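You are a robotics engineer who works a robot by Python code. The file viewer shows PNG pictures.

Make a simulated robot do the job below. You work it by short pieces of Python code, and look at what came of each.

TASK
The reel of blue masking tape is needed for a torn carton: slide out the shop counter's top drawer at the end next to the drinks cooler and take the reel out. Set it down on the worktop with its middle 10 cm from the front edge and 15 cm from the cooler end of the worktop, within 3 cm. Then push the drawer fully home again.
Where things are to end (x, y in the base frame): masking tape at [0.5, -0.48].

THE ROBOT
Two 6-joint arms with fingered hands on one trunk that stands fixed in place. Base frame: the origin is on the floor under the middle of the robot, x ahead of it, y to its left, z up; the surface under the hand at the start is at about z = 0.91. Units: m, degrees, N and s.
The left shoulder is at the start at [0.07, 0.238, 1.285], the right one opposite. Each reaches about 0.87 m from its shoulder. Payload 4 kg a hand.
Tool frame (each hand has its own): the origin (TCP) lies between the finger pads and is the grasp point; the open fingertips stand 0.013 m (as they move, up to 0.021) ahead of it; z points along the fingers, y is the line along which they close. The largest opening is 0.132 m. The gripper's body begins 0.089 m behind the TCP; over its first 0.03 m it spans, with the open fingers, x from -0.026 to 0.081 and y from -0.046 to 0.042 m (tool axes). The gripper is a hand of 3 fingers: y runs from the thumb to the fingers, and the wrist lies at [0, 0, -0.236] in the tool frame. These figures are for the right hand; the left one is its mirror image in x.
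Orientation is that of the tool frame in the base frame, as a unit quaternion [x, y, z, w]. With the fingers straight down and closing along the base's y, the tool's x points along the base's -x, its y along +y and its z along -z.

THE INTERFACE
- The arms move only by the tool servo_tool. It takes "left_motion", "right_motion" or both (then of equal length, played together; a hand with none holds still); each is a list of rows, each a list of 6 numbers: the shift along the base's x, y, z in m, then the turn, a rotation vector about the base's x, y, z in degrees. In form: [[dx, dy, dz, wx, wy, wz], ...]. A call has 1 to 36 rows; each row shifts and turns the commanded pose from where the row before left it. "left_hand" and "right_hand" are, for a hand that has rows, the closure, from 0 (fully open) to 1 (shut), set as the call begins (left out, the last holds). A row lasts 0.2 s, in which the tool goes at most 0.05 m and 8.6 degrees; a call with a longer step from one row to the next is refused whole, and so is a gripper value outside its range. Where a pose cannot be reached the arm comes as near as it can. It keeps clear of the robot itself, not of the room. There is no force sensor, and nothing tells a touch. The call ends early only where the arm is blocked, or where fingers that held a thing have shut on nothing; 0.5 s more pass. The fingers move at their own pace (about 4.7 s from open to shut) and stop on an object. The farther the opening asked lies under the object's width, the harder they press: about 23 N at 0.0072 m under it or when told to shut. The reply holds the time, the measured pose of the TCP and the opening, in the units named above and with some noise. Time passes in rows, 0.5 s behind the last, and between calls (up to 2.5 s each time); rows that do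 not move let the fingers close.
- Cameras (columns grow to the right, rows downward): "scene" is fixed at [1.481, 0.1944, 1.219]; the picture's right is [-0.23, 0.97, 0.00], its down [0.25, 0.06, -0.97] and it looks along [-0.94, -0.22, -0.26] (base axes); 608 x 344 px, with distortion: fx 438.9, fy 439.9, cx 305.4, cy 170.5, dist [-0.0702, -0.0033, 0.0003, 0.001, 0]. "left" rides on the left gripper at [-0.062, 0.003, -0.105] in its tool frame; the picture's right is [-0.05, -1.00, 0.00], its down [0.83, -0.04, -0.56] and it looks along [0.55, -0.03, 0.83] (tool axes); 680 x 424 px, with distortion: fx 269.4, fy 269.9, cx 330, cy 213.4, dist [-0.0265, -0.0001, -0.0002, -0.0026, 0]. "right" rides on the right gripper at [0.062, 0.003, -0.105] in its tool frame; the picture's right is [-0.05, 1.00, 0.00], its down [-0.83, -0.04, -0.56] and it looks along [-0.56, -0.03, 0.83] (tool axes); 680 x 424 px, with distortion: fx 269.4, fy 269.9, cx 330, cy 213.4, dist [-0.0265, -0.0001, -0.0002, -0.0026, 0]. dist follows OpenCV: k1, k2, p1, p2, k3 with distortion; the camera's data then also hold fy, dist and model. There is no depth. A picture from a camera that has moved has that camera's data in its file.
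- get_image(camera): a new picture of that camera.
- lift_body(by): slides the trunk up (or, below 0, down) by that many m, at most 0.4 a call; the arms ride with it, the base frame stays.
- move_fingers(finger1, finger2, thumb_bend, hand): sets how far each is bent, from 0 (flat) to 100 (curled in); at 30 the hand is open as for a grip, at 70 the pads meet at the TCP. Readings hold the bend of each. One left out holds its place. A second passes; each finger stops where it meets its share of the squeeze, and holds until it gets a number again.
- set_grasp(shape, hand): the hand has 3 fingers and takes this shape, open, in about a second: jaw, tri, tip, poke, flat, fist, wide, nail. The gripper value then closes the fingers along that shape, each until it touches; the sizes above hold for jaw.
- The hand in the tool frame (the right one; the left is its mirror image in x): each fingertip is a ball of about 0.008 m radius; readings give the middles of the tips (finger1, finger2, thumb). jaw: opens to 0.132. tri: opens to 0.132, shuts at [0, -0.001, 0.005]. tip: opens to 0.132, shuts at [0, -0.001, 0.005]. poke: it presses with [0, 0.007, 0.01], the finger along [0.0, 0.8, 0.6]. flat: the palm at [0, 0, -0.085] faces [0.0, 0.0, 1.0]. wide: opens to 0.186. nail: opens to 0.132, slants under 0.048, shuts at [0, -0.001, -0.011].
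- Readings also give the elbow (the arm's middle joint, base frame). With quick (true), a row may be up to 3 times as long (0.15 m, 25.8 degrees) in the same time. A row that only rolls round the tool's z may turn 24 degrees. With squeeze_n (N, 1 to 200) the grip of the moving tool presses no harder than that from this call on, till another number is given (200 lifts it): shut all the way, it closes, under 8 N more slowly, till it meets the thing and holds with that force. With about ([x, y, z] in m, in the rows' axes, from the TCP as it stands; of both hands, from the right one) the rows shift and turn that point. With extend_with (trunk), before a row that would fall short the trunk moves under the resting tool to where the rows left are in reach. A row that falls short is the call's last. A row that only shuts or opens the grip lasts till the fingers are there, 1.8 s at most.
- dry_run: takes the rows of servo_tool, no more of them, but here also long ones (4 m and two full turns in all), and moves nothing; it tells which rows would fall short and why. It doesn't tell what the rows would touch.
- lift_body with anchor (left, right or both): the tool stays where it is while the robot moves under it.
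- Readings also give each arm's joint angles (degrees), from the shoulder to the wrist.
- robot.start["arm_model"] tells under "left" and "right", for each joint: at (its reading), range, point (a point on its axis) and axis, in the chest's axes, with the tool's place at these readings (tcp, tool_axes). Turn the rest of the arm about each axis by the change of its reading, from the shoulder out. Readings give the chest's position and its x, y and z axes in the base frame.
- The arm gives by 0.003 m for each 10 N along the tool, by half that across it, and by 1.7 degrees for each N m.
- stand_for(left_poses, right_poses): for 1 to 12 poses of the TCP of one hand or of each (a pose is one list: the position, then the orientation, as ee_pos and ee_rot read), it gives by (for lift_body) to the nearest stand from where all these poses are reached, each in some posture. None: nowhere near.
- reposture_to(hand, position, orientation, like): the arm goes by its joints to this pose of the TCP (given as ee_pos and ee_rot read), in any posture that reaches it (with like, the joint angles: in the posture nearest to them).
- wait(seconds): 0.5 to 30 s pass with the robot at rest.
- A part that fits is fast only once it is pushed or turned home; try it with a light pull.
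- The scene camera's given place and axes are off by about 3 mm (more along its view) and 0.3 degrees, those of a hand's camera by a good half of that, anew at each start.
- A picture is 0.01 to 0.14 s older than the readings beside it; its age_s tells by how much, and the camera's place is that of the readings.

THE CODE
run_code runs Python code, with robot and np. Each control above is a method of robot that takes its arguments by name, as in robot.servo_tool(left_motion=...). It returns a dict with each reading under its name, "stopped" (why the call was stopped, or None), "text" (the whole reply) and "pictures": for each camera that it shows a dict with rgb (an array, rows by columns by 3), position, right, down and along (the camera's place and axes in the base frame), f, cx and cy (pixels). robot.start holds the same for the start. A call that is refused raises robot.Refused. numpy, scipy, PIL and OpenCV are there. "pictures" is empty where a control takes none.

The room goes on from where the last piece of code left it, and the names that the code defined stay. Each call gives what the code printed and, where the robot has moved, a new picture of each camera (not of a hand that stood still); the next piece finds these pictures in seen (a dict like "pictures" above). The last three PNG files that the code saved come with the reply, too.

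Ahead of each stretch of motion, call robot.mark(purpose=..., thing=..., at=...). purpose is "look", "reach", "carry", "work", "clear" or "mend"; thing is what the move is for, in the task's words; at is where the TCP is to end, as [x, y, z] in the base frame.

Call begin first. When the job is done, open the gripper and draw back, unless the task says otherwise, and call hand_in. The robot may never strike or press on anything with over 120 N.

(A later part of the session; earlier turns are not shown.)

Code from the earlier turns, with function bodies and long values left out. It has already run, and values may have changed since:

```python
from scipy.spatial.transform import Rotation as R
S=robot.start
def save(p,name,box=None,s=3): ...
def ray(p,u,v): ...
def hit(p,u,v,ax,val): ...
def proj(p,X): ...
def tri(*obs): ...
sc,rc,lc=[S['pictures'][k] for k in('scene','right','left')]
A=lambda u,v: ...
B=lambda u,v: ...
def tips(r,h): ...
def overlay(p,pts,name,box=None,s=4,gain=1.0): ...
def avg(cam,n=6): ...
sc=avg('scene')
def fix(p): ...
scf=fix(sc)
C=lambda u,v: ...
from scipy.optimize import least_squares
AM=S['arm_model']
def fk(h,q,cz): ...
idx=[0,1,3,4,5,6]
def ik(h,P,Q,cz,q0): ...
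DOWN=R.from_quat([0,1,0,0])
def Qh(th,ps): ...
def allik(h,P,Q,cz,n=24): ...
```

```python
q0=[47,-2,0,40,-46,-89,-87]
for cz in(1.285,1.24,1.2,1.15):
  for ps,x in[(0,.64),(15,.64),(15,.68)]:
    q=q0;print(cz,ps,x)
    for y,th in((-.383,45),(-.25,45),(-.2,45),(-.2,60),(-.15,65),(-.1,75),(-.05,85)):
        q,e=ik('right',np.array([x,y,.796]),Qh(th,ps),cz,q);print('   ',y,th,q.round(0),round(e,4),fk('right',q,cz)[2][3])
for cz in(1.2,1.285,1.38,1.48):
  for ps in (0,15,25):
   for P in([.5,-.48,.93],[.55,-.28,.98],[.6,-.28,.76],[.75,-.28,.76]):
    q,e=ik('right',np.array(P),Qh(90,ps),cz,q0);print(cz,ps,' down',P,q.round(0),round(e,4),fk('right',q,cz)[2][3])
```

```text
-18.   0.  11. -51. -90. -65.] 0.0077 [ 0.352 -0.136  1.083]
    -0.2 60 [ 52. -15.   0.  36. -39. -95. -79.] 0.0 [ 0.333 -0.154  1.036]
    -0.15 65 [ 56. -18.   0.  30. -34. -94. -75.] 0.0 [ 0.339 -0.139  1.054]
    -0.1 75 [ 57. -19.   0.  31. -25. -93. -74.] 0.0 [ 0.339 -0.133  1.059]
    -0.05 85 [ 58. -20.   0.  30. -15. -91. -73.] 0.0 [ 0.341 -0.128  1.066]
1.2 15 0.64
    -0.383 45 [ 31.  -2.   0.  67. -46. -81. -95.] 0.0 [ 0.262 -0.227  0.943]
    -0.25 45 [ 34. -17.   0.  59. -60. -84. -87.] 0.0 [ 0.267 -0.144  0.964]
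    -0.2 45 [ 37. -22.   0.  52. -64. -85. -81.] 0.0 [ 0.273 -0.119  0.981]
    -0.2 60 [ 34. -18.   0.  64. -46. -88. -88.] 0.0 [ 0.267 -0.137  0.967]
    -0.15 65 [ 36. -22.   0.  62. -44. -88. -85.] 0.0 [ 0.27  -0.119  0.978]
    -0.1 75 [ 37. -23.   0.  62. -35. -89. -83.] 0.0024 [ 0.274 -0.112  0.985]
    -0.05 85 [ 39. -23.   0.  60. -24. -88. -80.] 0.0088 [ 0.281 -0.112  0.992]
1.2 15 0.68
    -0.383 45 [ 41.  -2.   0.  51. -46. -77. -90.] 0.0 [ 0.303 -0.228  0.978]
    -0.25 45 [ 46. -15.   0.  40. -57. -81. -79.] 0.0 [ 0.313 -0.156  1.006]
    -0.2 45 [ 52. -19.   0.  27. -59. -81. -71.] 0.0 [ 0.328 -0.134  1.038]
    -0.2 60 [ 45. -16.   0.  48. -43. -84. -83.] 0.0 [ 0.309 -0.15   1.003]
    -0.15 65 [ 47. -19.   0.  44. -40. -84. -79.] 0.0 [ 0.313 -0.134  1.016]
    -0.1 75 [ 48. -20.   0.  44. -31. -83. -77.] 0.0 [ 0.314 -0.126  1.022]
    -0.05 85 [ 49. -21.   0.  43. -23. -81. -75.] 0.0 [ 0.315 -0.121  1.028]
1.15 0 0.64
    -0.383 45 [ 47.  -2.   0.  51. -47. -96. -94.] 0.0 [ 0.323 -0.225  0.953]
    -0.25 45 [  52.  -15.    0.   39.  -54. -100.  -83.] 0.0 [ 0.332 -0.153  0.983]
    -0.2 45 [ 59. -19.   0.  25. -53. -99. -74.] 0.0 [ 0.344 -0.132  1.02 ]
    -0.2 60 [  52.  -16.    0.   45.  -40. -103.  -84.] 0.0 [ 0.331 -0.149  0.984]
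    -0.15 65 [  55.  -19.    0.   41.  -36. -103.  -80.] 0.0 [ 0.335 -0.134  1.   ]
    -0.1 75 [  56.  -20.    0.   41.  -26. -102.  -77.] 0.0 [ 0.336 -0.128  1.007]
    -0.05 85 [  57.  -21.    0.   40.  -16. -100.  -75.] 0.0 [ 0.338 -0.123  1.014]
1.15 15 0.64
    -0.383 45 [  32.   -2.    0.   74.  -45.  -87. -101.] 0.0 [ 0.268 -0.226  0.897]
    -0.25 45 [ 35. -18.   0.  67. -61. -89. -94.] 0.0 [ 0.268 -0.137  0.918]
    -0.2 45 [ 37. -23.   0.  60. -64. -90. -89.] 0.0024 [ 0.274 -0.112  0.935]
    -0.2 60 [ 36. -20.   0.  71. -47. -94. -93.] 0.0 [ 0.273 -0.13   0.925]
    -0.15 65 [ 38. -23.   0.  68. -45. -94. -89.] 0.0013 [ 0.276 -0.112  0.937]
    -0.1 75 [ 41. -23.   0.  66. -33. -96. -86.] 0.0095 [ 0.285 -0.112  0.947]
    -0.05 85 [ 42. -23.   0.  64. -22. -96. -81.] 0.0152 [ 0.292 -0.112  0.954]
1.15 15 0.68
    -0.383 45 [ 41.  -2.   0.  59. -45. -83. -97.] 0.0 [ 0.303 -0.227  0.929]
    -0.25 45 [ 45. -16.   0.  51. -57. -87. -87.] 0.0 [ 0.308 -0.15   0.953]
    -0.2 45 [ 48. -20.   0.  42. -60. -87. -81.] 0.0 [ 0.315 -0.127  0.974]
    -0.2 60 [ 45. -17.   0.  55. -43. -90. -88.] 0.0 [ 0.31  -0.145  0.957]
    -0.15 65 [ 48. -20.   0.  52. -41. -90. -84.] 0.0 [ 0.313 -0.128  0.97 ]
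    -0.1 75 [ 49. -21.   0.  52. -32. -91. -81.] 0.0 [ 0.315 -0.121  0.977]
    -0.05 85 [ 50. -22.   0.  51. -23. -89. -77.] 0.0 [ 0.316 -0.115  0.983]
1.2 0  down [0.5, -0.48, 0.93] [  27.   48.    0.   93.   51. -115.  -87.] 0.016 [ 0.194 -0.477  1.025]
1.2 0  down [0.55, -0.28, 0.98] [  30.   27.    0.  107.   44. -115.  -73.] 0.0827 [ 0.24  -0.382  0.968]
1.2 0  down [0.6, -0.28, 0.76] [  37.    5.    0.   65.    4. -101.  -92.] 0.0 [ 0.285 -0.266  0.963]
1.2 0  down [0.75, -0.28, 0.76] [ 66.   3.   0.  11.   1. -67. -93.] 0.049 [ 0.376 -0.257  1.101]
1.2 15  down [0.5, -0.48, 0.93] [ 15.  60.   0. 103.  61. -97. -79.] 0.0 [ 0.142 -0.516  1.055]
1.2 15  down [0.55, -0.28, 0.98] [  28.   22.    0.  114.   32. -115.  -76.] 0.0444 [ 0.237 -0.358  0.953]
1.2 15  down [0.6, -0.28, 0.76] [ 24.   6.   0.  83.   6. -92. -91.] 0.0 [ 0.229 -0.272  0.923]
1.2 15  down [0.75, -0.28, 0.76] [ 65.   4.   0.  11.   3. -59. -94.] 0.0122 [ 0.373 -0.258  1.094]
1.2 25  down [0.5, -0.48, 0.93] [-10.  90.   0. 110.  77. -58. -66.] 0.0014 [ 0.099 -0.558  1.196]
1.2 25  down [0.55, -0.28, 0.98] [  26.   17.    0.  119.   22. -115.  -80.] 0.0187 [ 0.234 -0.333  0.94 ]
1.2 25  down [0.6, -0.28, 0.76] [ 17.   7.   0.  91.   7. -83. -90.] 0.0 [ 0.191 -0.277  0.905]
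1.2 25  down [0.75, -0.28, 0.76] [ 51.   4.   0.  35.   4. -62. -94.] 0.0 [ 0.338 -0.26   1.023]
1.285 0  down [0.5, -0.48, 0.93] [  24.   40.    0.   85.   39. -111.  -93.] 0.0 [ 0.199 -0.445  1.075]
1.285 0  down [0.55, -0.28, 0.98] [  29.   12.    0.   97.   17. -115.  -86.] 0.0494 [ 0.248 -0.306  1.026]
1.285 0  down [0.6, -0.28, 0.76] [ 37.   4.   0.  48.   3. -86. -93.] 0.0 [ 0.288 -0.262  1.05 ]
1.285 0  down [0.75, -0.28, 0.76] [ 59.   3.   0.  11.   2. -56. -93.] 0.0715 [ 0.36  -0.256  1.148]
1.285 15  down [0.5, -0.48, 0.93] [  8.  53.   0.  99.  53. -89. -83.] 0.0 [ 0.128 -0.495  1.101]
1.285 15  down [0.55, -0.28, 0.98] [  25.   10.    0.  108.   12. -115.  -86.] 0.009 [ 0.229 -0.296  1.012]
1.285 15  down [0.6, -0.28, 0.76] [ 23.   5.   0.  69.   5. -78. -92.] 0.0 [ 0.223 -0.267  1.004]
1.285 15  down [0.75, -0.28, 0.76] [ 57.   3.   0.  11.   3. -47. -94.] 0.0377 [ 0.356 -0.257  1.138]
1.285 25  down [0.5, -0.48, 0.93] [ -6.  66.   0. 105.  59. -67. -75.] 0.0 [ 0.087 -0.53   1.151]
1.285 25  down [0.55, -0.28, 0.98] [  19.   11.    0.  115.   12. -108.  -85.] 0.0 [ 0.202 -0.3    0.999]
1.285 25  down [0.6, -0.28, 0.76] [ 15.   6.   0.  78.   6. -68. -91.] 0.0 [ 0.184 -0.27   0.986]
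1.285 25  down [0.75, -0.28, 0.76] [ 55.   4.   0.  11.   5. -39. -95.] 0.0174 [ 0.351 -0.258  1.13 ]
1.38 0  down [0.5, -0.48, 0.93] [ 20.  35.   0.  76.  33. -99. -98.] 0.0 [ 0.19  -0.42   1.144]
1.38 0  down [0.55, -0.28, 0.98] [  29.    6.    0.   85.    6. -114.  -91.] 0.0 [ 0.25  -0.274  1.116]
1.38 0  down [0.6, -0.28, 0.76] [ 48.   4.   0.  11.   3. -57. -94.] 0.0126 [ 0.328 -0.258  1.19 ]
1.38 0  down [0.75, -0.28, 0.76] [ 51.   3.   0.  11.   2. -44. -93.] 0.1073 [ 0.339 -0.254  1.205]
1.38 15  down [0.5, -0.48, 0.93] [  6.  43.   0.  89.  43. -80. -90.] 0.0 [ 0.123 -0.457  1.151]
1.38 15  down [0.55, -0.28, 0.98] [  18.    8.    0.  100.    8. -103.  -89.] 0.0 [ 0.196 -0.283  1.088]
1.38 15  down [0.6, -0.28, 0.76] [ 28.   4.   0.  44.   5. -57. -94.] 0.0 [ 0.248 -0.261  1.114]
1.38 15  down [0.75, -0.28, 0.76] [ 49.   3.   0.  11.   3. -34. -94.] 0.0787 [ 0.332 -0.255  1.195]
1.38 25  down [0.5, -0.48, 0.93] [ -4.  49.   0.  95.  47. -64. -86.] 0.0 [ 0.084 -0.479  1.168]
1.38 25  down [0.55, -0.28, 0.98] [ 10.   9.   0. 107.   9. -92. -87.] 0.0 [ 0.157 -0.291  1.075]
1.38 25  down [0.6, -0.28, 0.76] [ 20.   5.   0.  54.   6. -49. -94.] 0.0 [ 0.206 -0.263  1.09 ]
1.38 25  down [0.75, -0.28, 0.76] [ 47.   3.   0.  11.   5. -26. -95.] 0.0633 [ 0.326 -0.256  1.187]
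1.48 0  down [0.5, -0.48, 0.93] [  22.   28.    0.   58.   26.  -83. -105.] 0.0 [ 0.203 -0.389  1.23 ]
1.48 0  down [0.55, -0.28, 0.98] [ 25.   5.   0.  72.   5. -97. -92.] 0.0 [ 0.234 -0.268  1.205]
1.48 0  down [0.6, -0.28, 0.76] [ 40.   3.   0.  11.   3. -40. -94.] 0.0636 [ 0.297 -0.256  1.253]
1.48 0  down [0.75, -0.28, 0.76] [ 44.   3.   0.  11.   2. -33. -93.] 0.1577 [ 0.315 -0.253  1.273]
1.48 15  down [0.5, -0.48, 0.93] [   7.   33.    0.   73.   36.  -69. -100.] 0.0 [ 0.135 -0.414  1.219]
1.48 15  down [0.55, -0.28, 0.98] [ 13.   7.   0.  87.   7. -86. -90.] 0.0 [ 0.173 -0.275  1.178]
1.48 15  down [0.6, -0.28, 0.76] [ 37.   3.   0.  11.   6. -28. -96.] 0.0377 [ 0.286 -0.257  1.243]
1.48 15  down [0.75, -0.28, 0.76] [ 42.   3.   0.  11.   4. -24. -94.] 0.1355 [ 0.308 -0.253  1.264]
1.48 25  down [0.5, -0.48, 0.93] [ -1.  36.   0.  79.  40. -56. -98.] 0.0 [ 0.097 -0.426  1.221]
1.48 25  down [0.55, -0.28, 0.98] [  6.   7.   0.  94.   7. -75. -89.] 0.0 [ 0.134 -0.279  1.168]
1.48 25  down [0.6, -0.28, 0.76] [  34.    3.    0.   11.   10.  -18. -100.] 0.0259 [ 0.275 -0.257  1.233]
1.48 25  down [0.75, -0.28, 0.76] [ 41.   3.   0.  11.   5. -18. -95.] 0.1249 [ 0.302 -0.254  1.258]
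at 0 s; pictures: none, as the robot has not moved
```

```python
print('bottle',hit(scf,*A(150,238),2,.91),'sponge',hit(scf,*A(420,274),2,.91),hit(scf,*A(458,243),2,.91))
qs=np.array(S['right_joint angles'])
for P,Q in[([.60,-.29,1.0],Qh(42,15)),([.62,-.28,.93],Qh(42,15))]:
    qe,e=ik('right',np.array(P),Q,1.285,q0);print(qe.round(1),e)
    for s in np.linspace(0,1,11):
        p,r,pts=fk('right',qs+(qe-qs)*s,1.285)
        print(round(s,1),p,'wrist',pts[5],'elbow',pts[3])
def rows_to(P0,Q0,P1,Q1,n=1):
    d=(np.array(P1)-P0)/n;w=(Q1*Q0.inv()).as_rotvec(degrees=True)/n
    return [list(map(float,np.r_[d,w]))]*n
print(robot.dry_run(right_motion=rows_to(np.array(S['right_ee_pos']),DOWN,[.62,-.28,.93],Qh(42,15)))['text'])
```

```text
bottle [ 0.439 -0.888  0.91 ] sponge [ 0.482 -0.609  0.91 ] [ 0.398 -0.64   0.91 ]
[  29.2  -18.8    0.    87.3  -64.7  -94.1 -109. ] 4.198169718766703e-14
0.0 [ 0.471 -0.401  1.189] wrist [ 0.471 -0.401  1.426] elbow [ 0.173 -0.415  1.534]
0.1 [ 0.538 -0.417  1.194] wrist [ 0.448 -0.469  1.406] elbow [ 0.141 -0.483  1.481]
0.2 [ 0.595 -0.443  1.216] wrist [ 0.429 -0.521  1.365] elbow [ 0.115 -0.532  1.409]
0.3 [ 0.634 -0.483  1.24 ] wrist [ 0.418 -0.552  1.308] elbow [ 0.102 -0.556  1.323]
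0.4 [ 0.653 -0.531  1.252] wrist [ 0.418 -0.556  1.244] elbow [ 0.102 -0.554  1.233]
0.5 [ 0.657 -0.574  1.237] wrist [ 0.431 -0.534  1.181] elbow [ 0.116 -0.526  1.149]
0.6 [ 0.652 -0.597  1.195] wrist [ 0.454 -0.486  1.128] elbow [ 0.141 -0.473  1.078]
0.7 [ 0.644 -0.583  1.133] wrist [ 0.483 -0.414  1.095] elbow [ 0.173 -0.402  1.029]
0.8 [ 0.636 -0.525  1.067] wrist [ 0.512 -0.324  1.086] elbow [ 0.205 -0.317  1.005]
0.9 [ 0.624 -0.423  1.017] wrist [ 0.533 -0.224  1.105] elbow [ 0.231 -0.225  1.007]
1.0 [ 0.6  -0.29  1.  ] wrist [ 0.539 -0.12   1.153] elbow [ 0.245 -0.135  1.036]
[ 29.5 -16.9   0.   73.8 -62.6 -88.  -97.3] 8.095263060324603e-14
0.0 [ 0.471 -0.401  1.189] wrist [ 0.471 -0.401  1.426] elbow [ 0.173 -0.415  1.534]
0.1 [ 0.541 -0.424  1.2  ] wrist [ 0.45  -0.474  1.412] elbow [ 0.141 -0.483  1.482]
0.2 [ 0.598 -0.463  1.223] wrist [ 0.43  -0.534  1.373] elbow [ 0.115 -0.531  1.41 ]
0.3 [ 0.636 -0.516  1.243] wrist [ 0.418 -0.574  1.315] elbow [ 0.102 -0.556  1.326]
0.4 [ 0.653 -0.575  1.243] wrist [ 0.417 -0.587  1.244] elbow [ 0.102 -0.554  1.237]
0.5 [ 0.656 -0.624  1.211] wrist [ 0.429 -0.57   1.17 ] elbow [ 0.116 -0.528  1.153]
0.6 [ 0.653 -0.643  1.149] wrist [ 0.454 -0.523  1.104] elbow [ 0.141 -0.478  1.083]
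0.7 [ 0.649 -0.619  1.071] wrist [ 0.487 -0.448  1.056] elbow [ 0.173 -0.408  1.033]
0.8 [ 0.647 -0.545  0.995] wrist [ 0.521 -0.349  1.033] elbow [ 0.206 -0.325  1.007]
0.9 [ 0.64  -0.427  0.943] wrist [ 0.548 -0.233  1.041] elbow [ 0.233 -0.234  1.008]
1.0 [ 0.62 -0.28  0.93] wrist [ 0.559 -0.11   1.083] elbow [ 0.248 -0.144  1.034]
right hand would fall short: row 1 (row 1: joint 2 at its end (1 is at the shoulder); short by 0.316 m and 50.0 degrees; the last pose is in reach with the trunk moved by 0.15 m; with extend_with the robot looks for a place from which the rows are in reach)
right fingertips at the last pose, as now bent (base frame): [[0.609, -0.236, 0.87], [0.632, -0.232, 0.875], [0.62, -0.333, 0.984]]
at 0 s; pictures: scene
```

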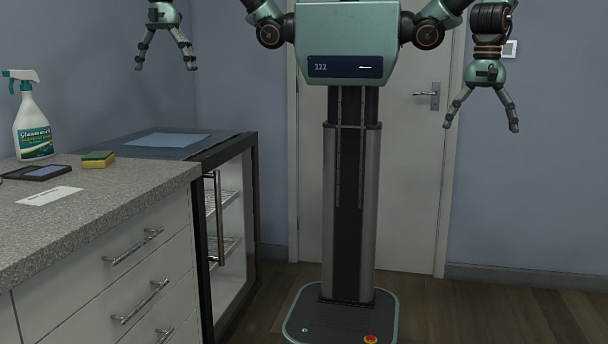

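```python
P0=np.array(S['right_ee_pos'])
TIPS=np.array([[0,.084,.013],[0,-.084,.013]])
for P,th,ps in[([.60,-.31,1.03],42,15),([.60,-.31,1.03],55,25),([.60,-.30,1.03],65,30),([.60,-.30,1.0],65,30),([.60,-.30,1.0],60,25),([.60,-.29,1.0],70,30)]:
    Q=Qh(th,ps);P=np.array(P)
    qe,e=ik('right',P,Q,1.285,q0);dev=[];zz=[]
    for s in np.linspace(0,1,21):
        p,r,pts=fk('right',qs+(qe-qs)*s,1.285)
        u=(P-P0);t=np.clip((p-P0)@u/(u@u),0,1);dev.append(np.linalg.norm(p-P0-t*u));zz.append((p+r.apply(TIPS))[:,2].min())
    print(P,th,ps,qe.round(0),round(e,4),round(max(dev),3),round(min(zz),3))
for cz in(1.285,1.25):
  for ps,x in[(10,.65),(15,.65),(15,.66)]:
    q=q0;print(cz,ps,x)
    for y,th in((-.383,42),(-.3,50),(-.25,57),(-.2,65),(-.15,72),(-.1,80),(-.06,87)):
        q,e=ik('right',np.array([x,y,.796]),Qh(th,ps),cz,q);print('   ',y,th,q.round(0),round(e,4))
```

```text
[ 0.6  -0.31  1.03] 42 15 [  31.  -16.    0.   91.  -63.  -97. -114.] 0.0 0.264 0.959
[ 0.6  -0.31  1.03] 55 25 [  28.  -11.    0.  104.  -42.  -98. -115.] 0.0 0.238 0.972
[ 0.6  -0.3   1.03] 65 30 [  26.   -6.    0.  109.  -28. -101. -110.] 0.0 0.231 0.984
[ 0.6 -0.3  1. ] 65 30 [  23.   -5.    0.  107.  -27.  -97. -108.] 0.0 0.226 0.954
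[ 0.6 -0.3  1. ] 60 25 [  26.   -9.    0.  103.  -37.  -98. -110.] 0.0 0.239 0.948
[ 0.6  -0.29  1.  ] 70 30 [  24.   -4.    0.  108.  -22.  -99. -105.] 0.0 0.229 0.961
1.285 10 0.65
    -0.383 42 [ 46.  -3.   0.  24. -54. -69. -73.] 0.0
    -0.3 50 [ 44.  -8.   0.  31. -49. -74. -75.] 0.0
    -0.25 57 [ 44. -11.   0.  35. -43. -76. -76.] 0.0
    -0.2 65 [ 44. -13.   0.  37. -37. -77. -77.] 0.0
    -0.15 72 [ 45. -16.   0.  36. -31. -77. -75.] 0.0
    -0.1 80 [ 46. -17.   0.  35. -25. -75. -74.] 0.0
    -0.06 87 [ 47. -18.   0.  33. -18. -73. -74.] 0.0
1.285 15 0.65
    -0.383 42 [ 37.  -2.   0.  39. -54. -68. -78.] 0.0
    -0.3 50 [ 37.  -9.   0.  44. -50. -72. -79.] 0.0
    -0.25 57 [ 37. -12.   0.  46. -45. -74. -79.] 0.0
    -0.2 65 [ 37. -14.   0.  48. -39. -75. -79.] 0.0
    -0.15 72 [ 38. -16.   0.  47. -34. -75. -78.] 0.0
    -0.1 80 [ 39. -18.   0.  46. -27. -74. -76.] 0.0
    -0.06 87 [ 40. -20.   0.  44. -22. -72. -75.] 0.0
1.285 15 0.66
    -0.383 42 [ 41.  -2.   0.  32. -54. -66. -75.] 0.0
    -0.3 50 [ 40.  -8.   0.  38. -50. -71. -77.] 0.0
    -0.25 57 [ 40. -11.   0.  40. -44. -73. -78.] 0.0
    -0.2 65 [ 40. -14.   0.  42. -38. -74. -78.] 0.0
    -0.15 72 [ 41. -16.   0.  42. -33. -74. -76.] 0.0
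    -0.1 80 [ 42. -18.   0.  40. -27. -72. -75.] 0.0
    -0.06 87 [ 43. -19.   0.  39. -21. -70. -74.] 0.0
1.25 10 0.65
    -0.383 42 [ 41.  -3.   0.  41. -52. -76. -82.] 0.0
    -0.3 50 [ 41.  -9.   0.  44. -48. -80. -82.] 0.0
    -0.25 57 [ 41. -12.   0.  46. -43. -83. -82.] 0.0
    -0.2 65 [ 42. -14.   0.  47. -37. -84. -81.] 0.0
    -0.15 72 [ 43. -17.   0.  46. -32. -84. -79.] 0.0
    -0.1 80 [ 44. -18.   0.  45. -25. -83. -77.] 0.0
    -0.06 87 [ 45. -19.   0.  43. -19. -81. -76.] 0.0
1.25 15 0.65
    -0.383 42 [ 35.  -3.   0.  50. -51. -73. -85.] 0.0
    -0.3 50 [ 35.  -9.   0.  53. -49. -77. -85.] 0.0
    -0.25 57 [ 35. -12.   0.  55. -44. -80. -84.] 0.0
    -0.2 65 [ 36. -15.   0.  56. -39. -81. -83.] 0.0
    -0.15 72 [ 37. -17.   0.  55. -34. -81. -81.] 0.0
    -0.1 80 [ 38. -19.   0.  54. -28. -80. -79.] 0.0
    -0.06 87 [ 39. -21.   0.  52. -22. -79. -77.] 0.0
1.25 15 0.66
    -0.383 42 [ 38.  -2.   0.  46. -52. -72. -84.] 0.0
    -0.3 50 [ 38.  -9.   0.  49. -48. -76. -83.] 0.0
    -0.25 57 [ 38. -12.   0.  50. -44. -78. -83.] 0.0
    -0.2 65 [ 39. -14.   0.  51. -38. -80. -82.] 0.0
    -0.15 72 [ 40. -17.   0.  50. -33. -80. -80.] 0.0
    -0.1 80 [ 41. -19.   0.  49. -27. -79. -78.] 0.0
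    -0.06 87 [ 42. -20.   0.  48. -21. -77. -76.] 0.0
at 0 s; pictures: none, as the robot has not moved
```

```python
P=np.array([.59,-.33,1.04]);Q=Qh(55,22)
qe,e=ik('right',P,Q,1.285,q0);print(qe,e)
robot.mark(purpose='reach',thing='handle of the top drawer',at=[.65,-.383,.796])
try:
    r=robot.reposture_to(hand='right',position=P.tolist(),orientation=Q.as_quat().tolist(),like=qe.tolist())
    print(r['text']);CP,CQ=P,Q
except robot.Refused as ex: print('refused',ex)
```

```text
[  29.361   -7.059    0.     104.21   -40.542 -103.665 -115.612] 6.116783552620677e-16
clock: 7.9
left_ee_pos: [0.41, 0.3621, 1.057]
left_ee_rot: [0.001, 1.0, -0.002, -0.001]
left_grip_width: 0.1321
left_shape: jaw
left_bend: [30.0, 30.0, 30.0]
left_fingertips: [[-0.0126, 0.0735, 0.0045], [0.0121, 0.0737, 0.0053], [0.0, -0.075, 0.0042]]
left_joint angles: [-20.7, 136.0, 0.0, 122.1, 120.5, -48.9, 119.3]
left_elbow: [0.1769, 0.461, 1.4902]
right_ee_pos: [0.5912, -0.3298, 1.0399]
right_ee_rot: [-0.055, 0.937, -0.294, 0.181]
right_grip_width: 0.1321
right_shape: jaw
right_bend: [30.0, 30.0, 30.0]
right_fingertips: [[0.0119, 0.0739, 0.0047], [-0.0114, 0.0736, 0.005], [-0.0005, -0.0747, 0.0039]]
right_joint angles: [29.4, -6.9, 0.0, 105.0, -40.5, -104.2, -115.7]
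right_elbow: [0.2522, -0.1977, 1.0253]
trunk travel left (down, up): [-0.731, 0.209]
chest position: [0.0039, 0.0002, 1.2842]
chest axes: [[1.0, 0.0, -0.0025], [0.0, 1.0, -0.0008], [0.0025, 0.0008, 1.0]]
at 8 s; pictures: scene, right
```

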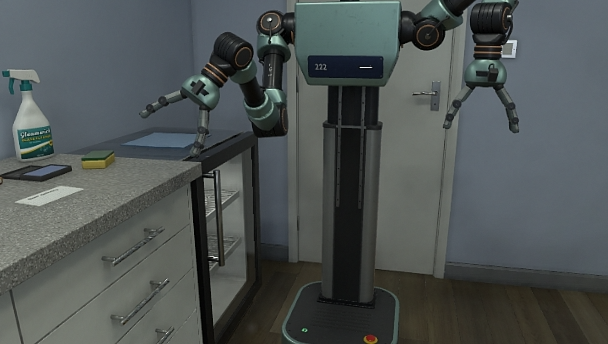

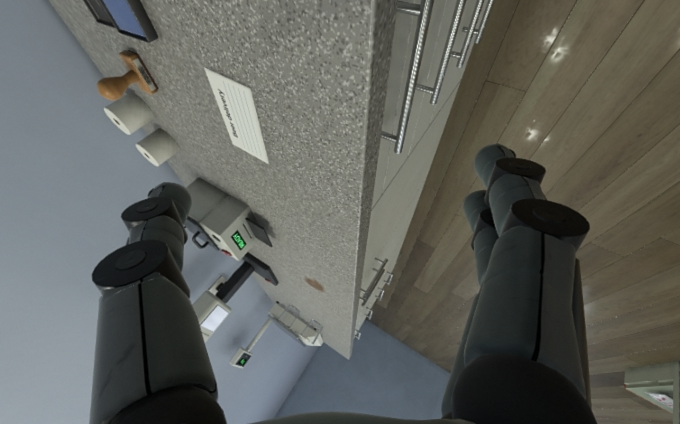

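```python
r1=avg('right')
overlay(r1,[[.6,-.383,.796],[.76,-.383,.796],[.78,-.383,.796],[.6,-.418,.796],[.76,-.418,.796],[.7,-.38,.91],[.7,-.38,.87]],'a.png',(340,0,500,170),6,1.3)
```

```text
at 8 s; pictures: a.png
```

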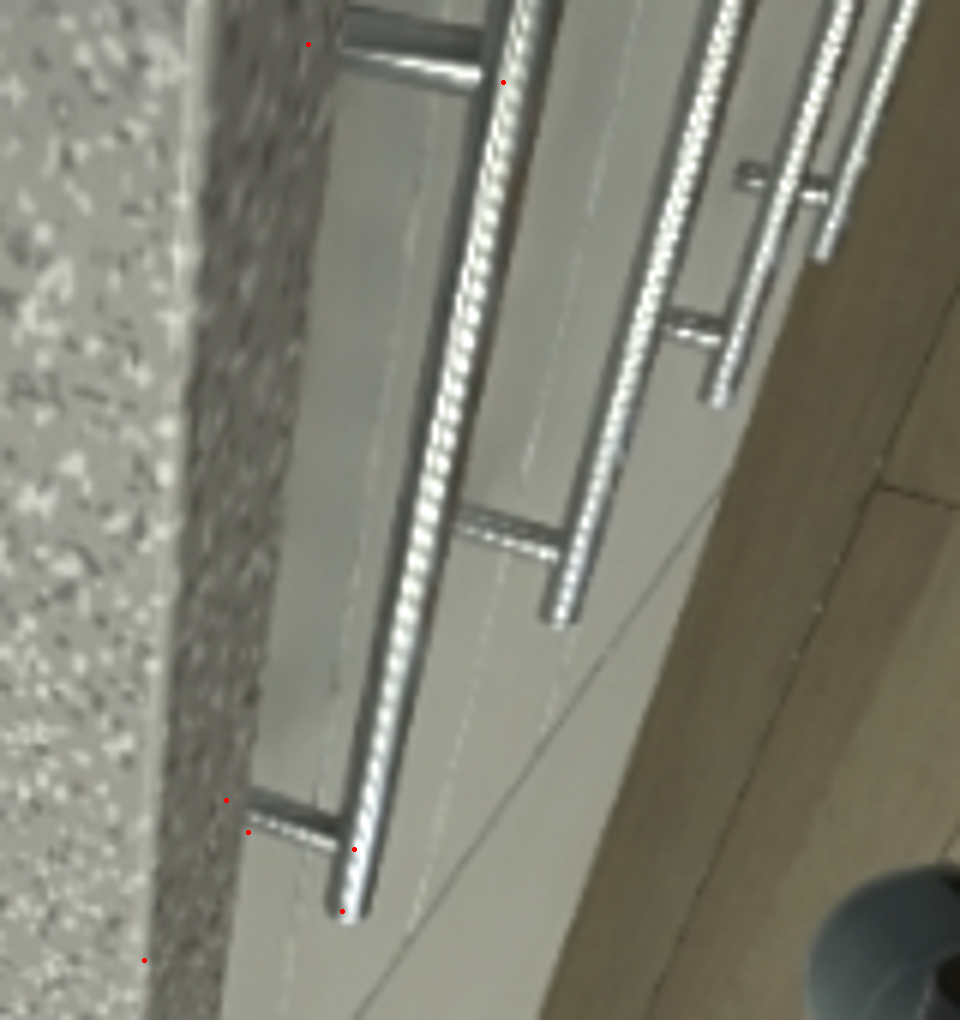

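```python
D=lambda u,v:(340+(u+.5)/6-.5,(v+.5)/6-.5)
np.set_printoptions(precision=4)
print(tri((scf,*C(268,912)),(r1,*D(349,908))))
print(tri((scf,*C(300,888)),(r1,*D(363,840))))
print(tri((scf,*C(635,650)),(r1,*D(514,64))))
from scipy.interpolate import CubicSpline, PchipInterpolator
from scipy.spatial.transform import Slerp
def path(way,step=.03,ang=6.,ease=True):
    Ps=np.array([CP]+[w[0] for w in way],float);Qs=R.concatenate([CQ]+[w[1] for w in way])
    c=[max(np.linalg.norm(Ps[i+1]-Ps[i])/step,np.degrees((Qs[i+1]*Qs[i].inv()).magnitude())/ang) for i in range(len(way))]
    t=np.r_[0,np.cumsum(c)]
    n=int(np.ceil(t[-1]))+(2 if ease else 0)
    v=np.ones(n)
    if ease:
        v=np.minimum(1,np.minimum(np.arange(1,n+1),np.arange(n,0,-1))/3)
    s=np.clip(np.r_[0,np.cumsum(v)]/v.sum()*t[-1],0,t[-1])
    PP=PchipInterpolator(t,Ps)(s);QQ=Slerp(t,Qs)(s)
    return [rows_to(PP[i],QQ[i],PP[i+1],QQ[i+1])[0] for i in range(n)]
def show(r):
    print({k:r[k] for k in r if k.startswith('right') or k in('stopped','clock','chest position')})
def go(rows,**kw):
    global CP,CQ
    r=robot.servo_tool(right_motion=rows,**kw)
    for w in rows:
        CP=CP+np.array(w[:3]);CQ=R.from_rotvec(w[3:],degrees=True)*CQ
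    show(r);print('cmd',CP,'err',np.array(r['right_ee_pos'])-CP,(R.from_quat(r['right_ee_rot'])*CQ.inv()).as_rotvec(degrees=True))
    return r
QH=Qh(42,15);H=np.array([.65,-.383,.795]);zH=QH.apply([0,0,1])
rows=path([([.615,-.315,.92],Qh(46,17)),(H-.05*zH,QH)])
print(len(rows),robot.dry_run(right_motion=rows)['text'])
```

```text
(array([ 0.7777, -0.3807,  0.7958]), [np.float64(0.0007991412778901249), np.float64(0.0007991412778899881)])
(array([ 0.7596, -0.3828,  0.793 ]), [np.float64(0.000552604119007277), np.float64(0.0005526041190074758)])
(array([ 0.597 , -0.381 ,  0.7951]), [np.float64(0.0011360134250115942), np.float64(0.0011360134250114967)])
10 every row is in reach
right fingertips at the last pose, as now bent (base frame): [[0.627, -0.303, 0.767], [0.65, -0.299, 0.771], [0.638, -0.4, 0.881]]
at 8 s; pictures: scene
```

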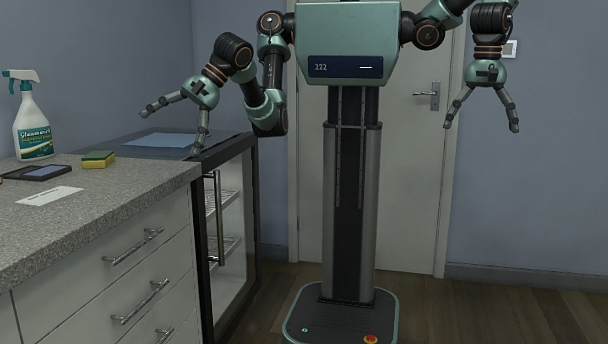

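```python
H=np.array([.65,-.382,.795])
rows=path([([.615,-.318,.92],Qh(46,17)),(H-.07*zH,QH)],step=.013)
print(len(rows))
r=go(rows,right_hand=.74)
r2=avg('right',4);s2=fix(avg('scene',4))
overlay(r2,[[.6,-.382,.795],[.76,-.382,.795],H,[.6,-.418,.795],[.76,-.418,.795]]+list(tips(r,'right')),'a.png',None,2,1.3)
overlay(s2,list(tips(r,'right'))+[H],'b.png',(80,130,300,300),5,1.3)
```

```text
18
{'stopped': None, 'clock': 12.0, 'right_ee_pos': [0.6328, -0.332, 0.8397], 'right_ee_rot': [-0.052, 0.906, -0.404, 0.12], 'right_grip_width': 0.0343, 'right_shape': 'jaw', 'right_bend': [60.0, 60.0, 60.0], 'right_fingertips': [[0.0112, 0.0246, 0.0047], [-0.0123, 0.0244, 0.0048], [-0.0003, -0.0265, 0.0039]], 'right_joint angles': [29.9, -8.5, 0.0, 59.5, -56.2, -77.8, -86.6], 'right_elbow': [0.2514, -0.1903, 1.0241], "right joints allow a turn about the tool's z of": [250.0, -80.0], 'chest position': [0.0042, 0.0003, 1.2842]}
cmd [ 0.6319 -0.3318  0.8402] err [ 0.0009 -0.0002 -0.0005] [-0.0451 -0.1298 -0.0898]
at 12 s; pictures: scene, right, a.png, b.png
```

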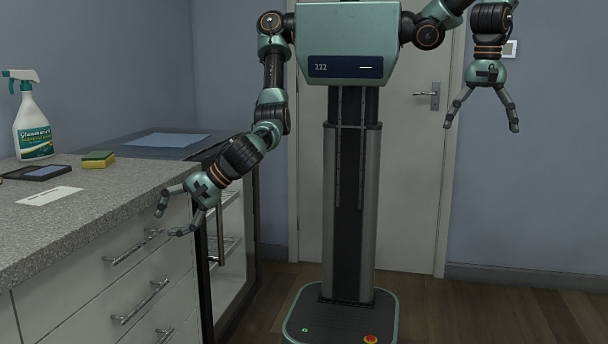

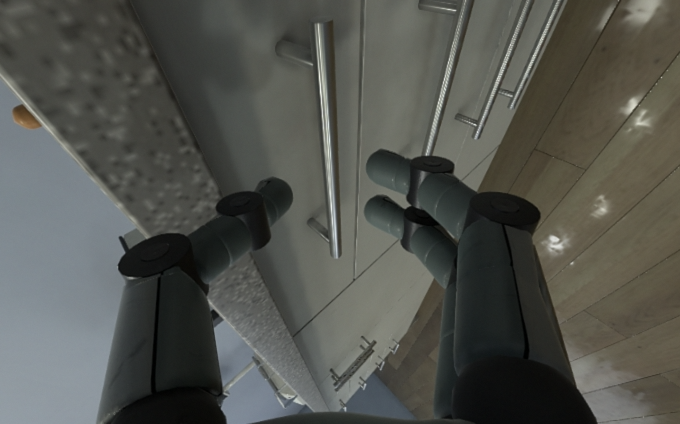

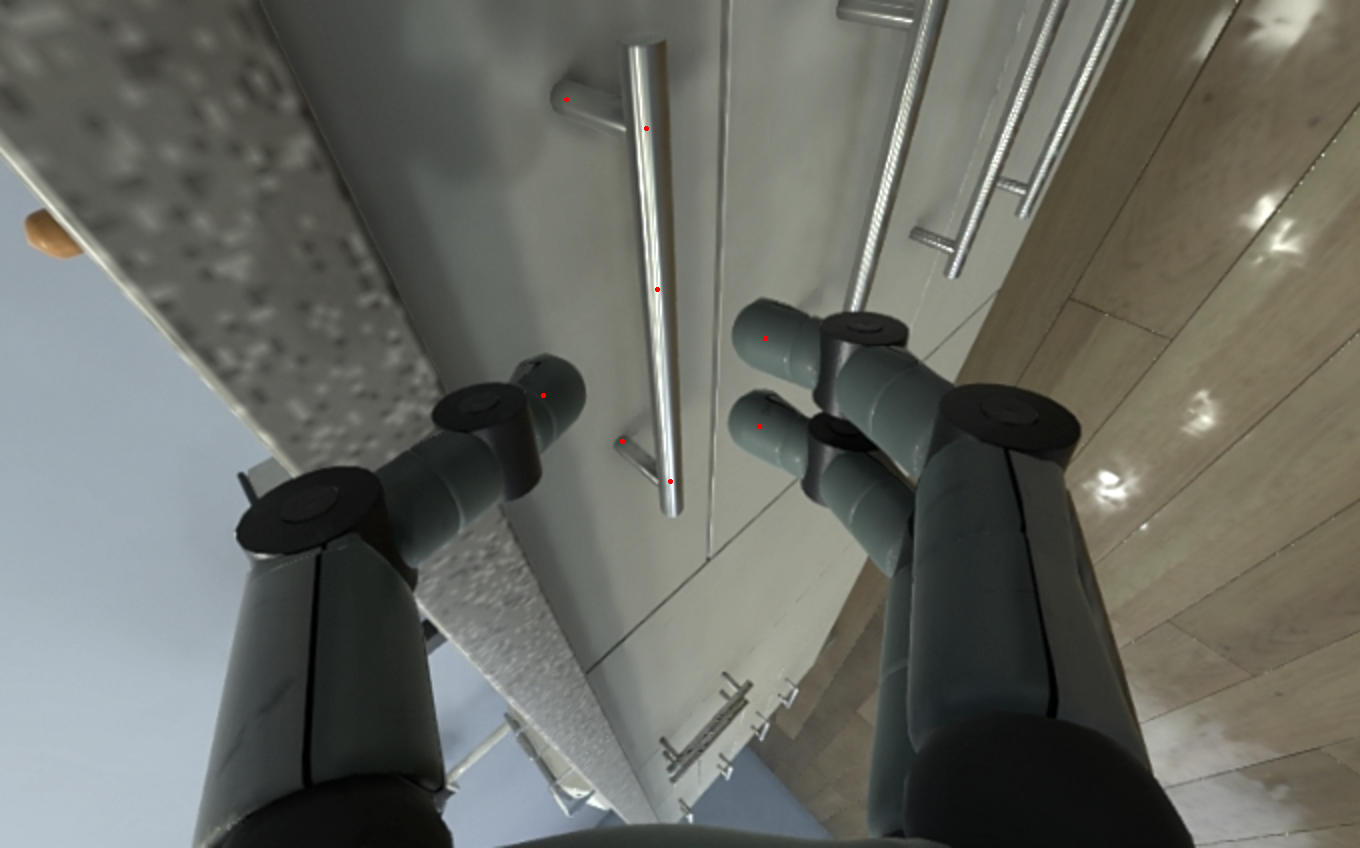

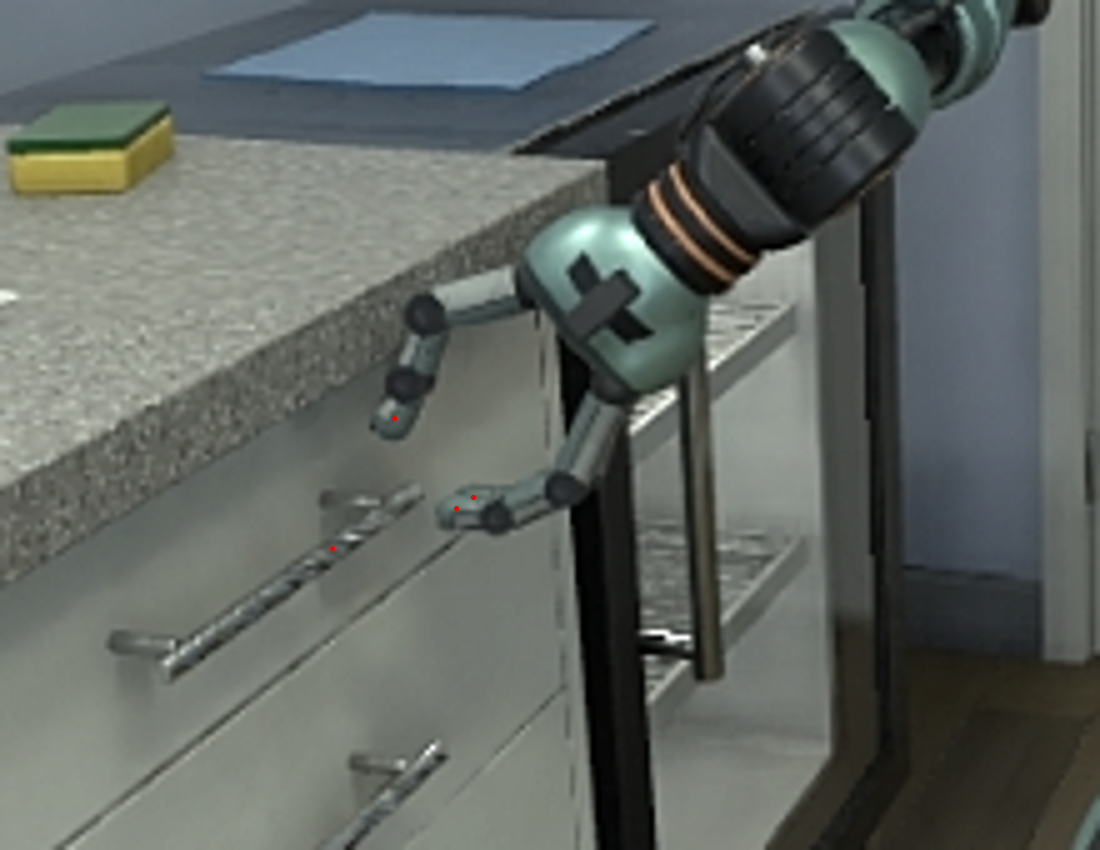

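```python
E=lambda u,v:(80+(u+.5)/5-.5,130+(v+.5)/5-.5)
Pm=np.array(r['right_ee_pos']);Qm=R.from_quat(r['right_ee_rot'])
def hit_tool(p,u,v,x):
    o,d=ray(p,u,v);o=Qm.inv().apply(o-Pm);d=Qm.inv().apply(d);return o+d*(x-o[0])/d[0]
for a in[(424,314),(402,383),(520,265),(535,235),(560,489)]: print(hit_tool(s2,*E(*a),-.01))
for a in[(310,510),(237,530),(478,407),(1010,418)]: print(hit_tool(r2,*B(*a),.0105 if a[0]<700 else .0225))
for th in(42,36,32,28):
    Q=Qh(th,15);T=H+.005*Q.apply([0,0,1])
    print(th,[ (T+Q.apply(p))[1:] for p in([0,-.0265,.004],[0,-.052,-.04],[0,-.03,-.09])], ik('right',T,Q,1.285,q0))
```

```text
[-0.01   -0.0523 -0.0434]
[-0.01   -0.0353 -0.0139]
[-0.01   -0.0399 -0.0928]
[-0.01   -0.0456 -0.1073]
[-0.01    0.0489 -0.0379]
[ 0.0105 -0.0506 -0.0457]
[ 0.0105 -0.0594 -0.0495]
[ 0.0105 -0.0331 -0.0182]
[ 0.0225  0.0474 -0.0469]
42 [array([-0.4062,  0.8089]), array([-0.3917,  0.8563]), array([-0.3411,  0.8722])] (array([ 38.3892,  -2.1132,   0.    ,  36.7163, -53.7955, -66.8288, -76.8689]), np.float64(1.8315511101860346e-12))
36 [array([-0.4046,  0.8113]), array([-0.3852,  0.8569]), array([-0.3332,  0.8675])] (array([ 42.4124,  -3.3891,   0.    ,  25.8027, -63.2003, -65.9456, -68.8896]), np.float64(4.943127951579234e-16))
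32 [array([-0.4034,  0.8129]), array([-0.3809,  0.857 ]), array([-0.3283,  0.8639])] (array([ 48.9146,  -4.0044,   0.    ,  10.7529, -70.527 , -64.5742, -59.3751]), np.float64(0.0017072278676652543))
28 [array([-0.4021,  0.8143]), array([-0.3766,  0.8568]), array([-0.3236,  0.86  ])] (array([ 47.9017,  -4.4639,   0.    ,  10.7523, -74.6493, -65.5029, -57.7953]), np.float64(0.007506822436394844))
at 12 s; pictures: none, as the robot has not moved
```

```python
QH=Qh(30,20);zH=QH.apply([0,0,1]);H=np.array([.642,-.382,.795])
G=H+.006*zH+QH.apply([0,.001,0])
print(ik('right',G,QH,1.285,q0))
rows=path([(G-.04*zH,QH),(G,QH)],step=.012,ang=3.5)
t=robot.dry_run(right_motion=rows)['text'];print(len(rows),t)
if t.startswith('every'):
    robot.mark(purpose='reach',thing='handle of the top drawer',at=G.tolist())
    r=go(rows,right_hand=.81)
    r2=avg('right',4);s2=fix(avg('scene',4))
    overlay(s2,list(tips(r,'right'))+[H],'b.png',(80,150,260,300),6,1.3)
```

```text
(array([ 35.3571,  -4.1725,   0.    ,  33.5076, -71.6875, -64.0809, -67.8422]), np.float64(4.999931788313032e-13))
10 every row is in reach
right fingertips at the last pose, as now bent (base frame): [[0.634, -0.382, 0.765], [0.657, -0.375, 0.77], [0.645, -0.403, 0.812]]
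{'stopped': None, 'clock': 14.4, 'right_ee_pos': [0.6437, -0.3883, 0.7918], 'right_ee_rot': [-0.086, 0.853, -0.493, 0.149], 'right_grip_width': 0.0245, 'right_shape': 'jaw', 'right_bend': [62.0, 63.0, 63.0], 'right_fingertips': [[0.012, 0.0201, 0.005], [-0.0127, 0.0203, 0.0053], [-0.0006, -0.0208, 0.0038]], 'right_joint angles': [34.3, -4.1, 0.0, 36.3, -71.1, -64.6, -69.3], 'right_elbow': [0.2713, -0.2156, 1.0399], "right joints allow a turn about the tool's z of": [240.0, -100.0], 'chest position': [0.0042, 0.0002, 1.2842]}
cmd [ 0.6441 -0.3864  0.7913] err [-0.0004 -0.0019  0.0005] [-0.0504  0.0851 -0.1702]
at 14 s; pictures: scene, right, b.png
```

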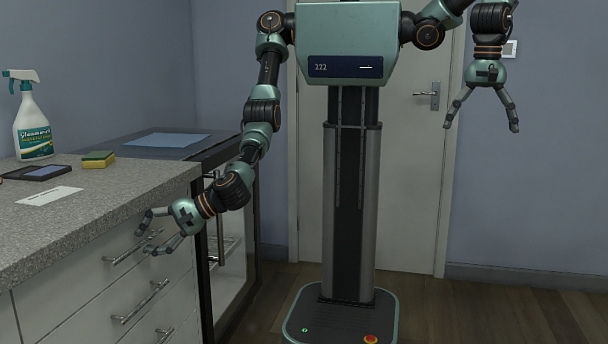

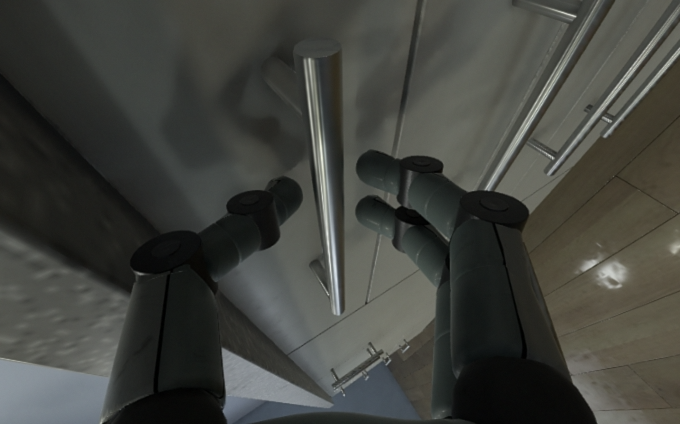

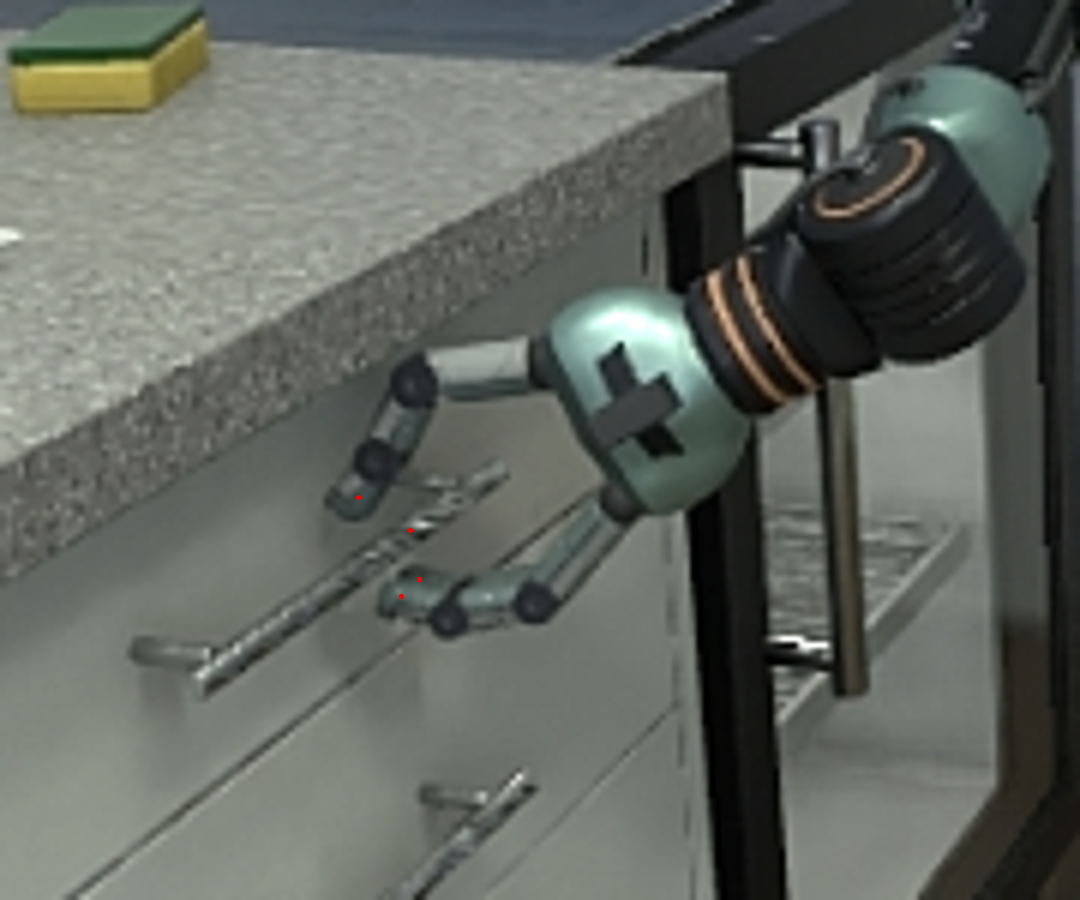

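```python
r=go([[0]*6]*2,right_hand=1.0)
OFF=CQ.inv().apply(CP-H)
def barpose(d,th):
    Q=Qh(th,20);return H+np.array([0,d,0])+Q.apply(OFF),Q
thf=lambda d: float(np.interp(d,[0,.03,.12,.24,.30],[30,30,47,72,83]))
def slide(d0,d1,step=.014):
    n=int(np.ceil(abs(d1-d0)/step))+3
    v=np.minimum(1,np.minimum(np.arange(1,n+1),np.arange(n,0,-1))/4)
    ds=d0+(d1-d0)*np.cumsum(v)/v.sum()
    P,Q=CP,CQ;rows=[]
    for d in ds:
        P1,Q1=barpose(d,thf(d));rows+=rows_to(P,Q,P1,Q1);P,Q=P1,Q1
    return rows
for d in np.arange(0,.31,.04): print(round(d,2),ik('right',*barpose(d,thf(d)),1.285,q0))
print(robot.dry_run(right_motion=slide(0,.29))['text'])
```

```text
{'stopped': None, 'clock': 16.3, 'right_ee_pos': [0.645, -0.3907, 0.7916], 'right_ee_rot': [-0.087, 0.853, -0.493, 0.149], 'right_grip_width': 0.0, 'right_shape': 'jaw', 'right_bend': [73.0, 71.0, 73.0], 'right_fingertips': [[0.0117, 0.0009, 0.002], [-0.0113, 0.0063, 0.0039], [-0.0003, -0.003, 0.0017]], 'right_joint angles': [34.5, -3.8, 0.0, 35.7, -71.1, -64.4, -69.3], 'right_elbow': [0.276, -0.2178, 1.0377], "right joints allow a turn about the tool's z of": [240.0, -100.0], 'chest position': [0.0042, -0.0008, 1.2847]}
cmd [ 0.6441 -0.3864  0.7913] err [ 0.0009 -0.0043  0.0003] [-0.0676  0.1415 -0.0725]
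0.0 (array([ 35.3571,  -4.1725,   0.    ,  33.5076, -71.6875, -64.0809, -67.8422]), np.float64(4.999931788313032e-13))
0.04 (array([ 35.643 ,  -7.6673,   0.    ,  33.6304, -72.0298, -66.3144, -67.3768]), np.float64(6.870559735944354e-16))
0.08 (array([ 33.3001, -10.3435,   0.    ,  41.5323, -64.7867, -67.7051, -72.5194]), np.float64(4.1805842432104465e-16))
0.12 (array([ 32.266 , -12.8152,   0.    ,  46.4821, -58.2429, -69.0685, -75.5296]), np.float64(9.359713977980711e-16))
0.16 (array([ 31.6667, -14.8697,   0.    ,  50.4806, -50.9837, -70.2615, -77.7042]), np.float64(3.4923322732909675e-16))
0.2 (array([ 31.5137, -16.6126,   0.    ,  53.062 , -43.8724, -71.0799, -78.6953]), np.float64(2.2406311865263004e-15))
0.24 (array([ 31.6228, -18.0513,   0.    ,  54.5182, -36.7833, -71.3113, -78.8221]), np.float64(3.141629714037855e-16))
0.28 (array([ 32.1419, -19.5296,   0.    ,  54.2905, -30.9843, -70.6959, -77.9166]), np.float64(6.358279710161119e-14))
right hand would fall short: row 12, 13, 14, 15, 16, 17, 18, 19, 20, 21, 22, 23, 24 (row 12: the arm would meet the robot's body; short by 0.01 m and 2.0 degrees; no clear posture reaches the last pose from here; it does with the tool turned by [28.0, 2.0, 10.0] degrees about the base axes; with extend_with the robot looks for a place from which the rows are in reach)
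right fingertips at the last pose, as now bent (base frame): [[0.633, -0.092, 0.783], [0.656, -0.086, 0.789], [0.644, -0.096, 0.788]]
at 16 s; pictures: scene, right
```

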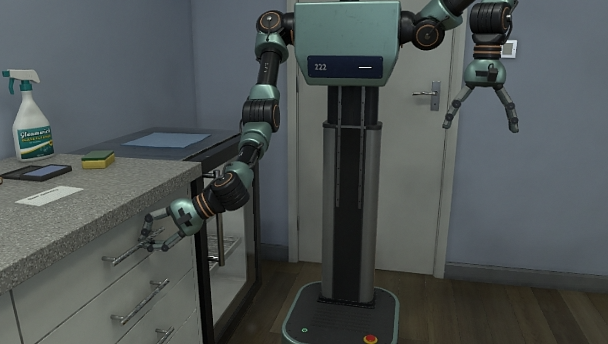

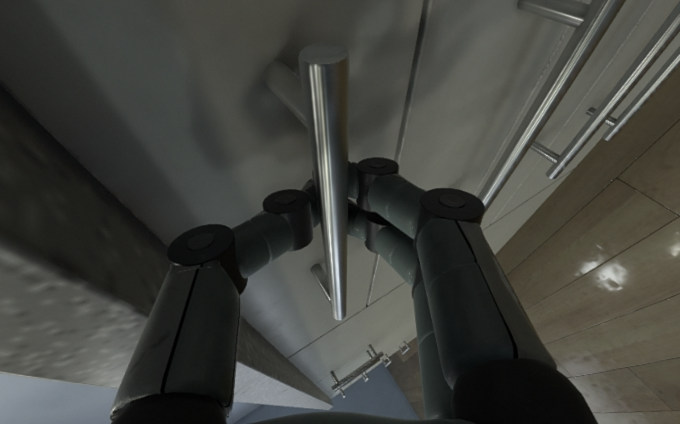

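```python
import time
t0=time.time()
for q1,q4 in[(15,45),(30,50),(40,30),(50,30),(60,30),(70,30)]:
    out=[]
    for q2 in(-12,-14,-16,-18,-20,-22.5):
        p,rr,_=fk('right',[q1,q2,0,q4,-50,-75,-75],1.2845)
        t=robot.dry_run(right_motion=rows_to(CP,CQ,p,rr))['text'].split('\n')[0]
        out.append((q2,'ok' if t.startswith('every') else t[35:130]))
        if not t.startswith('every'): break
    print(q1,q4,out)
print(time.time()-t0)
```

```text
15 45 [(-12, "(row 1: the arm would meet the robot's body; short by 0.118 m and 12.0 degrees; no clear postur")]
30 50 [(-12, 'ok'), (-14, "(row 1: the arm would meet the robot's body; short by 0.014 m and 2.0 degrees; the last pose is")]
40 30 [(-12, 'ok'), (-14, 'ok'), (-16, "(row 1: the arm would meet the robot's body; short by 0.007 m and 1.0 degrees; no clear posture")]
50 30 [(-12, 'ok'), (-14, 'ok'), (-16, 'ok'), (-18, "(row 1: the arm would meet the robot's body; short by 0.004 m and 0.0 degrees; another posture ")]
60 30 [(-12, 'ok'), (-14, 'ok'), (-16, 'ok'), (-18, 'ok'), (-20, 'ok'), (-22.5, "(row 1: the arm would meet the robot's body; short by 0.139 m and 12.0 degrees; the last pose i")]
70 30 [(-12, 'ok'), (-14, 'ok'), (-16, 'ok'), (-18, 'ok'), (-20, 'ok'), (-22.5, "(row 1: the arm would meet the robot's body; short by 0.196 m and 14.0 degrees; the last pose i")]
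2.438037872314453
at 16 s; pictures: scene
```

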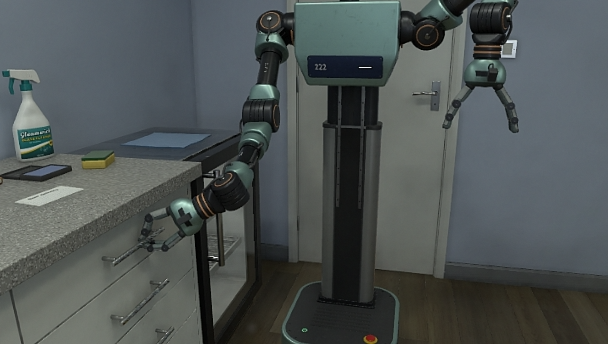

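```python
Pm=np.array(r['right_ee_pos']);Qm=R.from_quat(r['right_ee_rot'])
r3=avg('right',4)
kn=hit_tool(r3,187,243,.0105);dj=hit_tool(r3,286,200,.0105);print(kn,dj,Qm.inv().apply(Pm-H))
OFF=np.array([0,0,.008])
psf=lambda d: float(np.interp(d,[0,.04,.14,.21],[20,20,13,11.5]))
thf=lambda d: float(np.interp(d,[0,.025,.17,.30],[30,30,62,62]))
def barpose(d,th):
    Q=Qh(th,psf(d));return H+np.array([0,d,0])+Q.apply(OFF),Q
for th in(55,62,68):
    P,Q=barpose(.2,th);print(th,[(P+Q.apply([x,kn[1],kn[2]]))[1]-.0095-(-.418+.2) for x in(-.01,.01)])
for d in np.arange(0,.22,.03): print(round(d,2),ik('right',*barpose(d,thf(d)),1.285,q0))
rows=slide(0,.21);print(len(rows),robot.dry_run(right_motion=rows)['text'])
```

```text
[ 0.0105 -0.0425 -0.0403] [ 0.0105 -0.015  -0.0167] [ 0.0003 -0.0014  0.0097]
55 [np.float64(0.010965502682302092), np.float64(0.008636421670170064)]
62 [np.float64(0.004748673286228522), np.float64(0.0028423235247621303)]
68 [np.float64(-0.0003253414192780357), np.float64(-0.0018464797514156361)]
0.0 (array([ 35.5946,  -3.9619,   0.    ,  33.1045, -71.6093, -63.8703, -67.7251]), np.float64(8.114480520232374e-13))
0.03 (array([ 35.9268,  -6.6248,   0.    ,  32.822 , -72.2812, -65.6269, -67.079 ]), np.float64(4.37183357049407e-16))
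0.06 (array([ 35.079 ,  -8.5129,   0.    ,  38.1672, -64.9788, -67.7503, -71.6153]), np.float64(2.05894746780521e-12))
0.09 (array([ 36.0009, -10.1446,   0.    ,  40.1762, -58.0401, -70.4936, -74.212 ]), np.float64(2.516402381182884e-12))
0.12 (array([ 37.4467, -11.4697,   0.    ,  40.9161, -51.2778, -73.0875, -75.7919]), np.float64(1.5322507862118798e-12))
0.15 (array([ 38.6682, -12.5367,   0.    ,  41.5602, -44.6856, -75.0885, -76.8747]), np.float64(1.207091475744009e-12))
0.18 (array([ 39.7792, -14.0573,   0.    ,  40.8515, -41.1934, -75.8816, -76.3155]), np.float64(4.891926661327104e-16))
0.21 (array([ 43.5289, -16.5296,   0.    ,  33.3985, -42.861 , -75.3706, -71.7419]), np.float64(8.39780046811161e-16))
18 every row is in reach
right fingertips at the last pose, as now bent (base frame): [[0.632, -0.177, 0.784], [0.656, -0.171, 0.784], [0.644, -0.18, 0.788]]
at 16 s; pictures: scene
```

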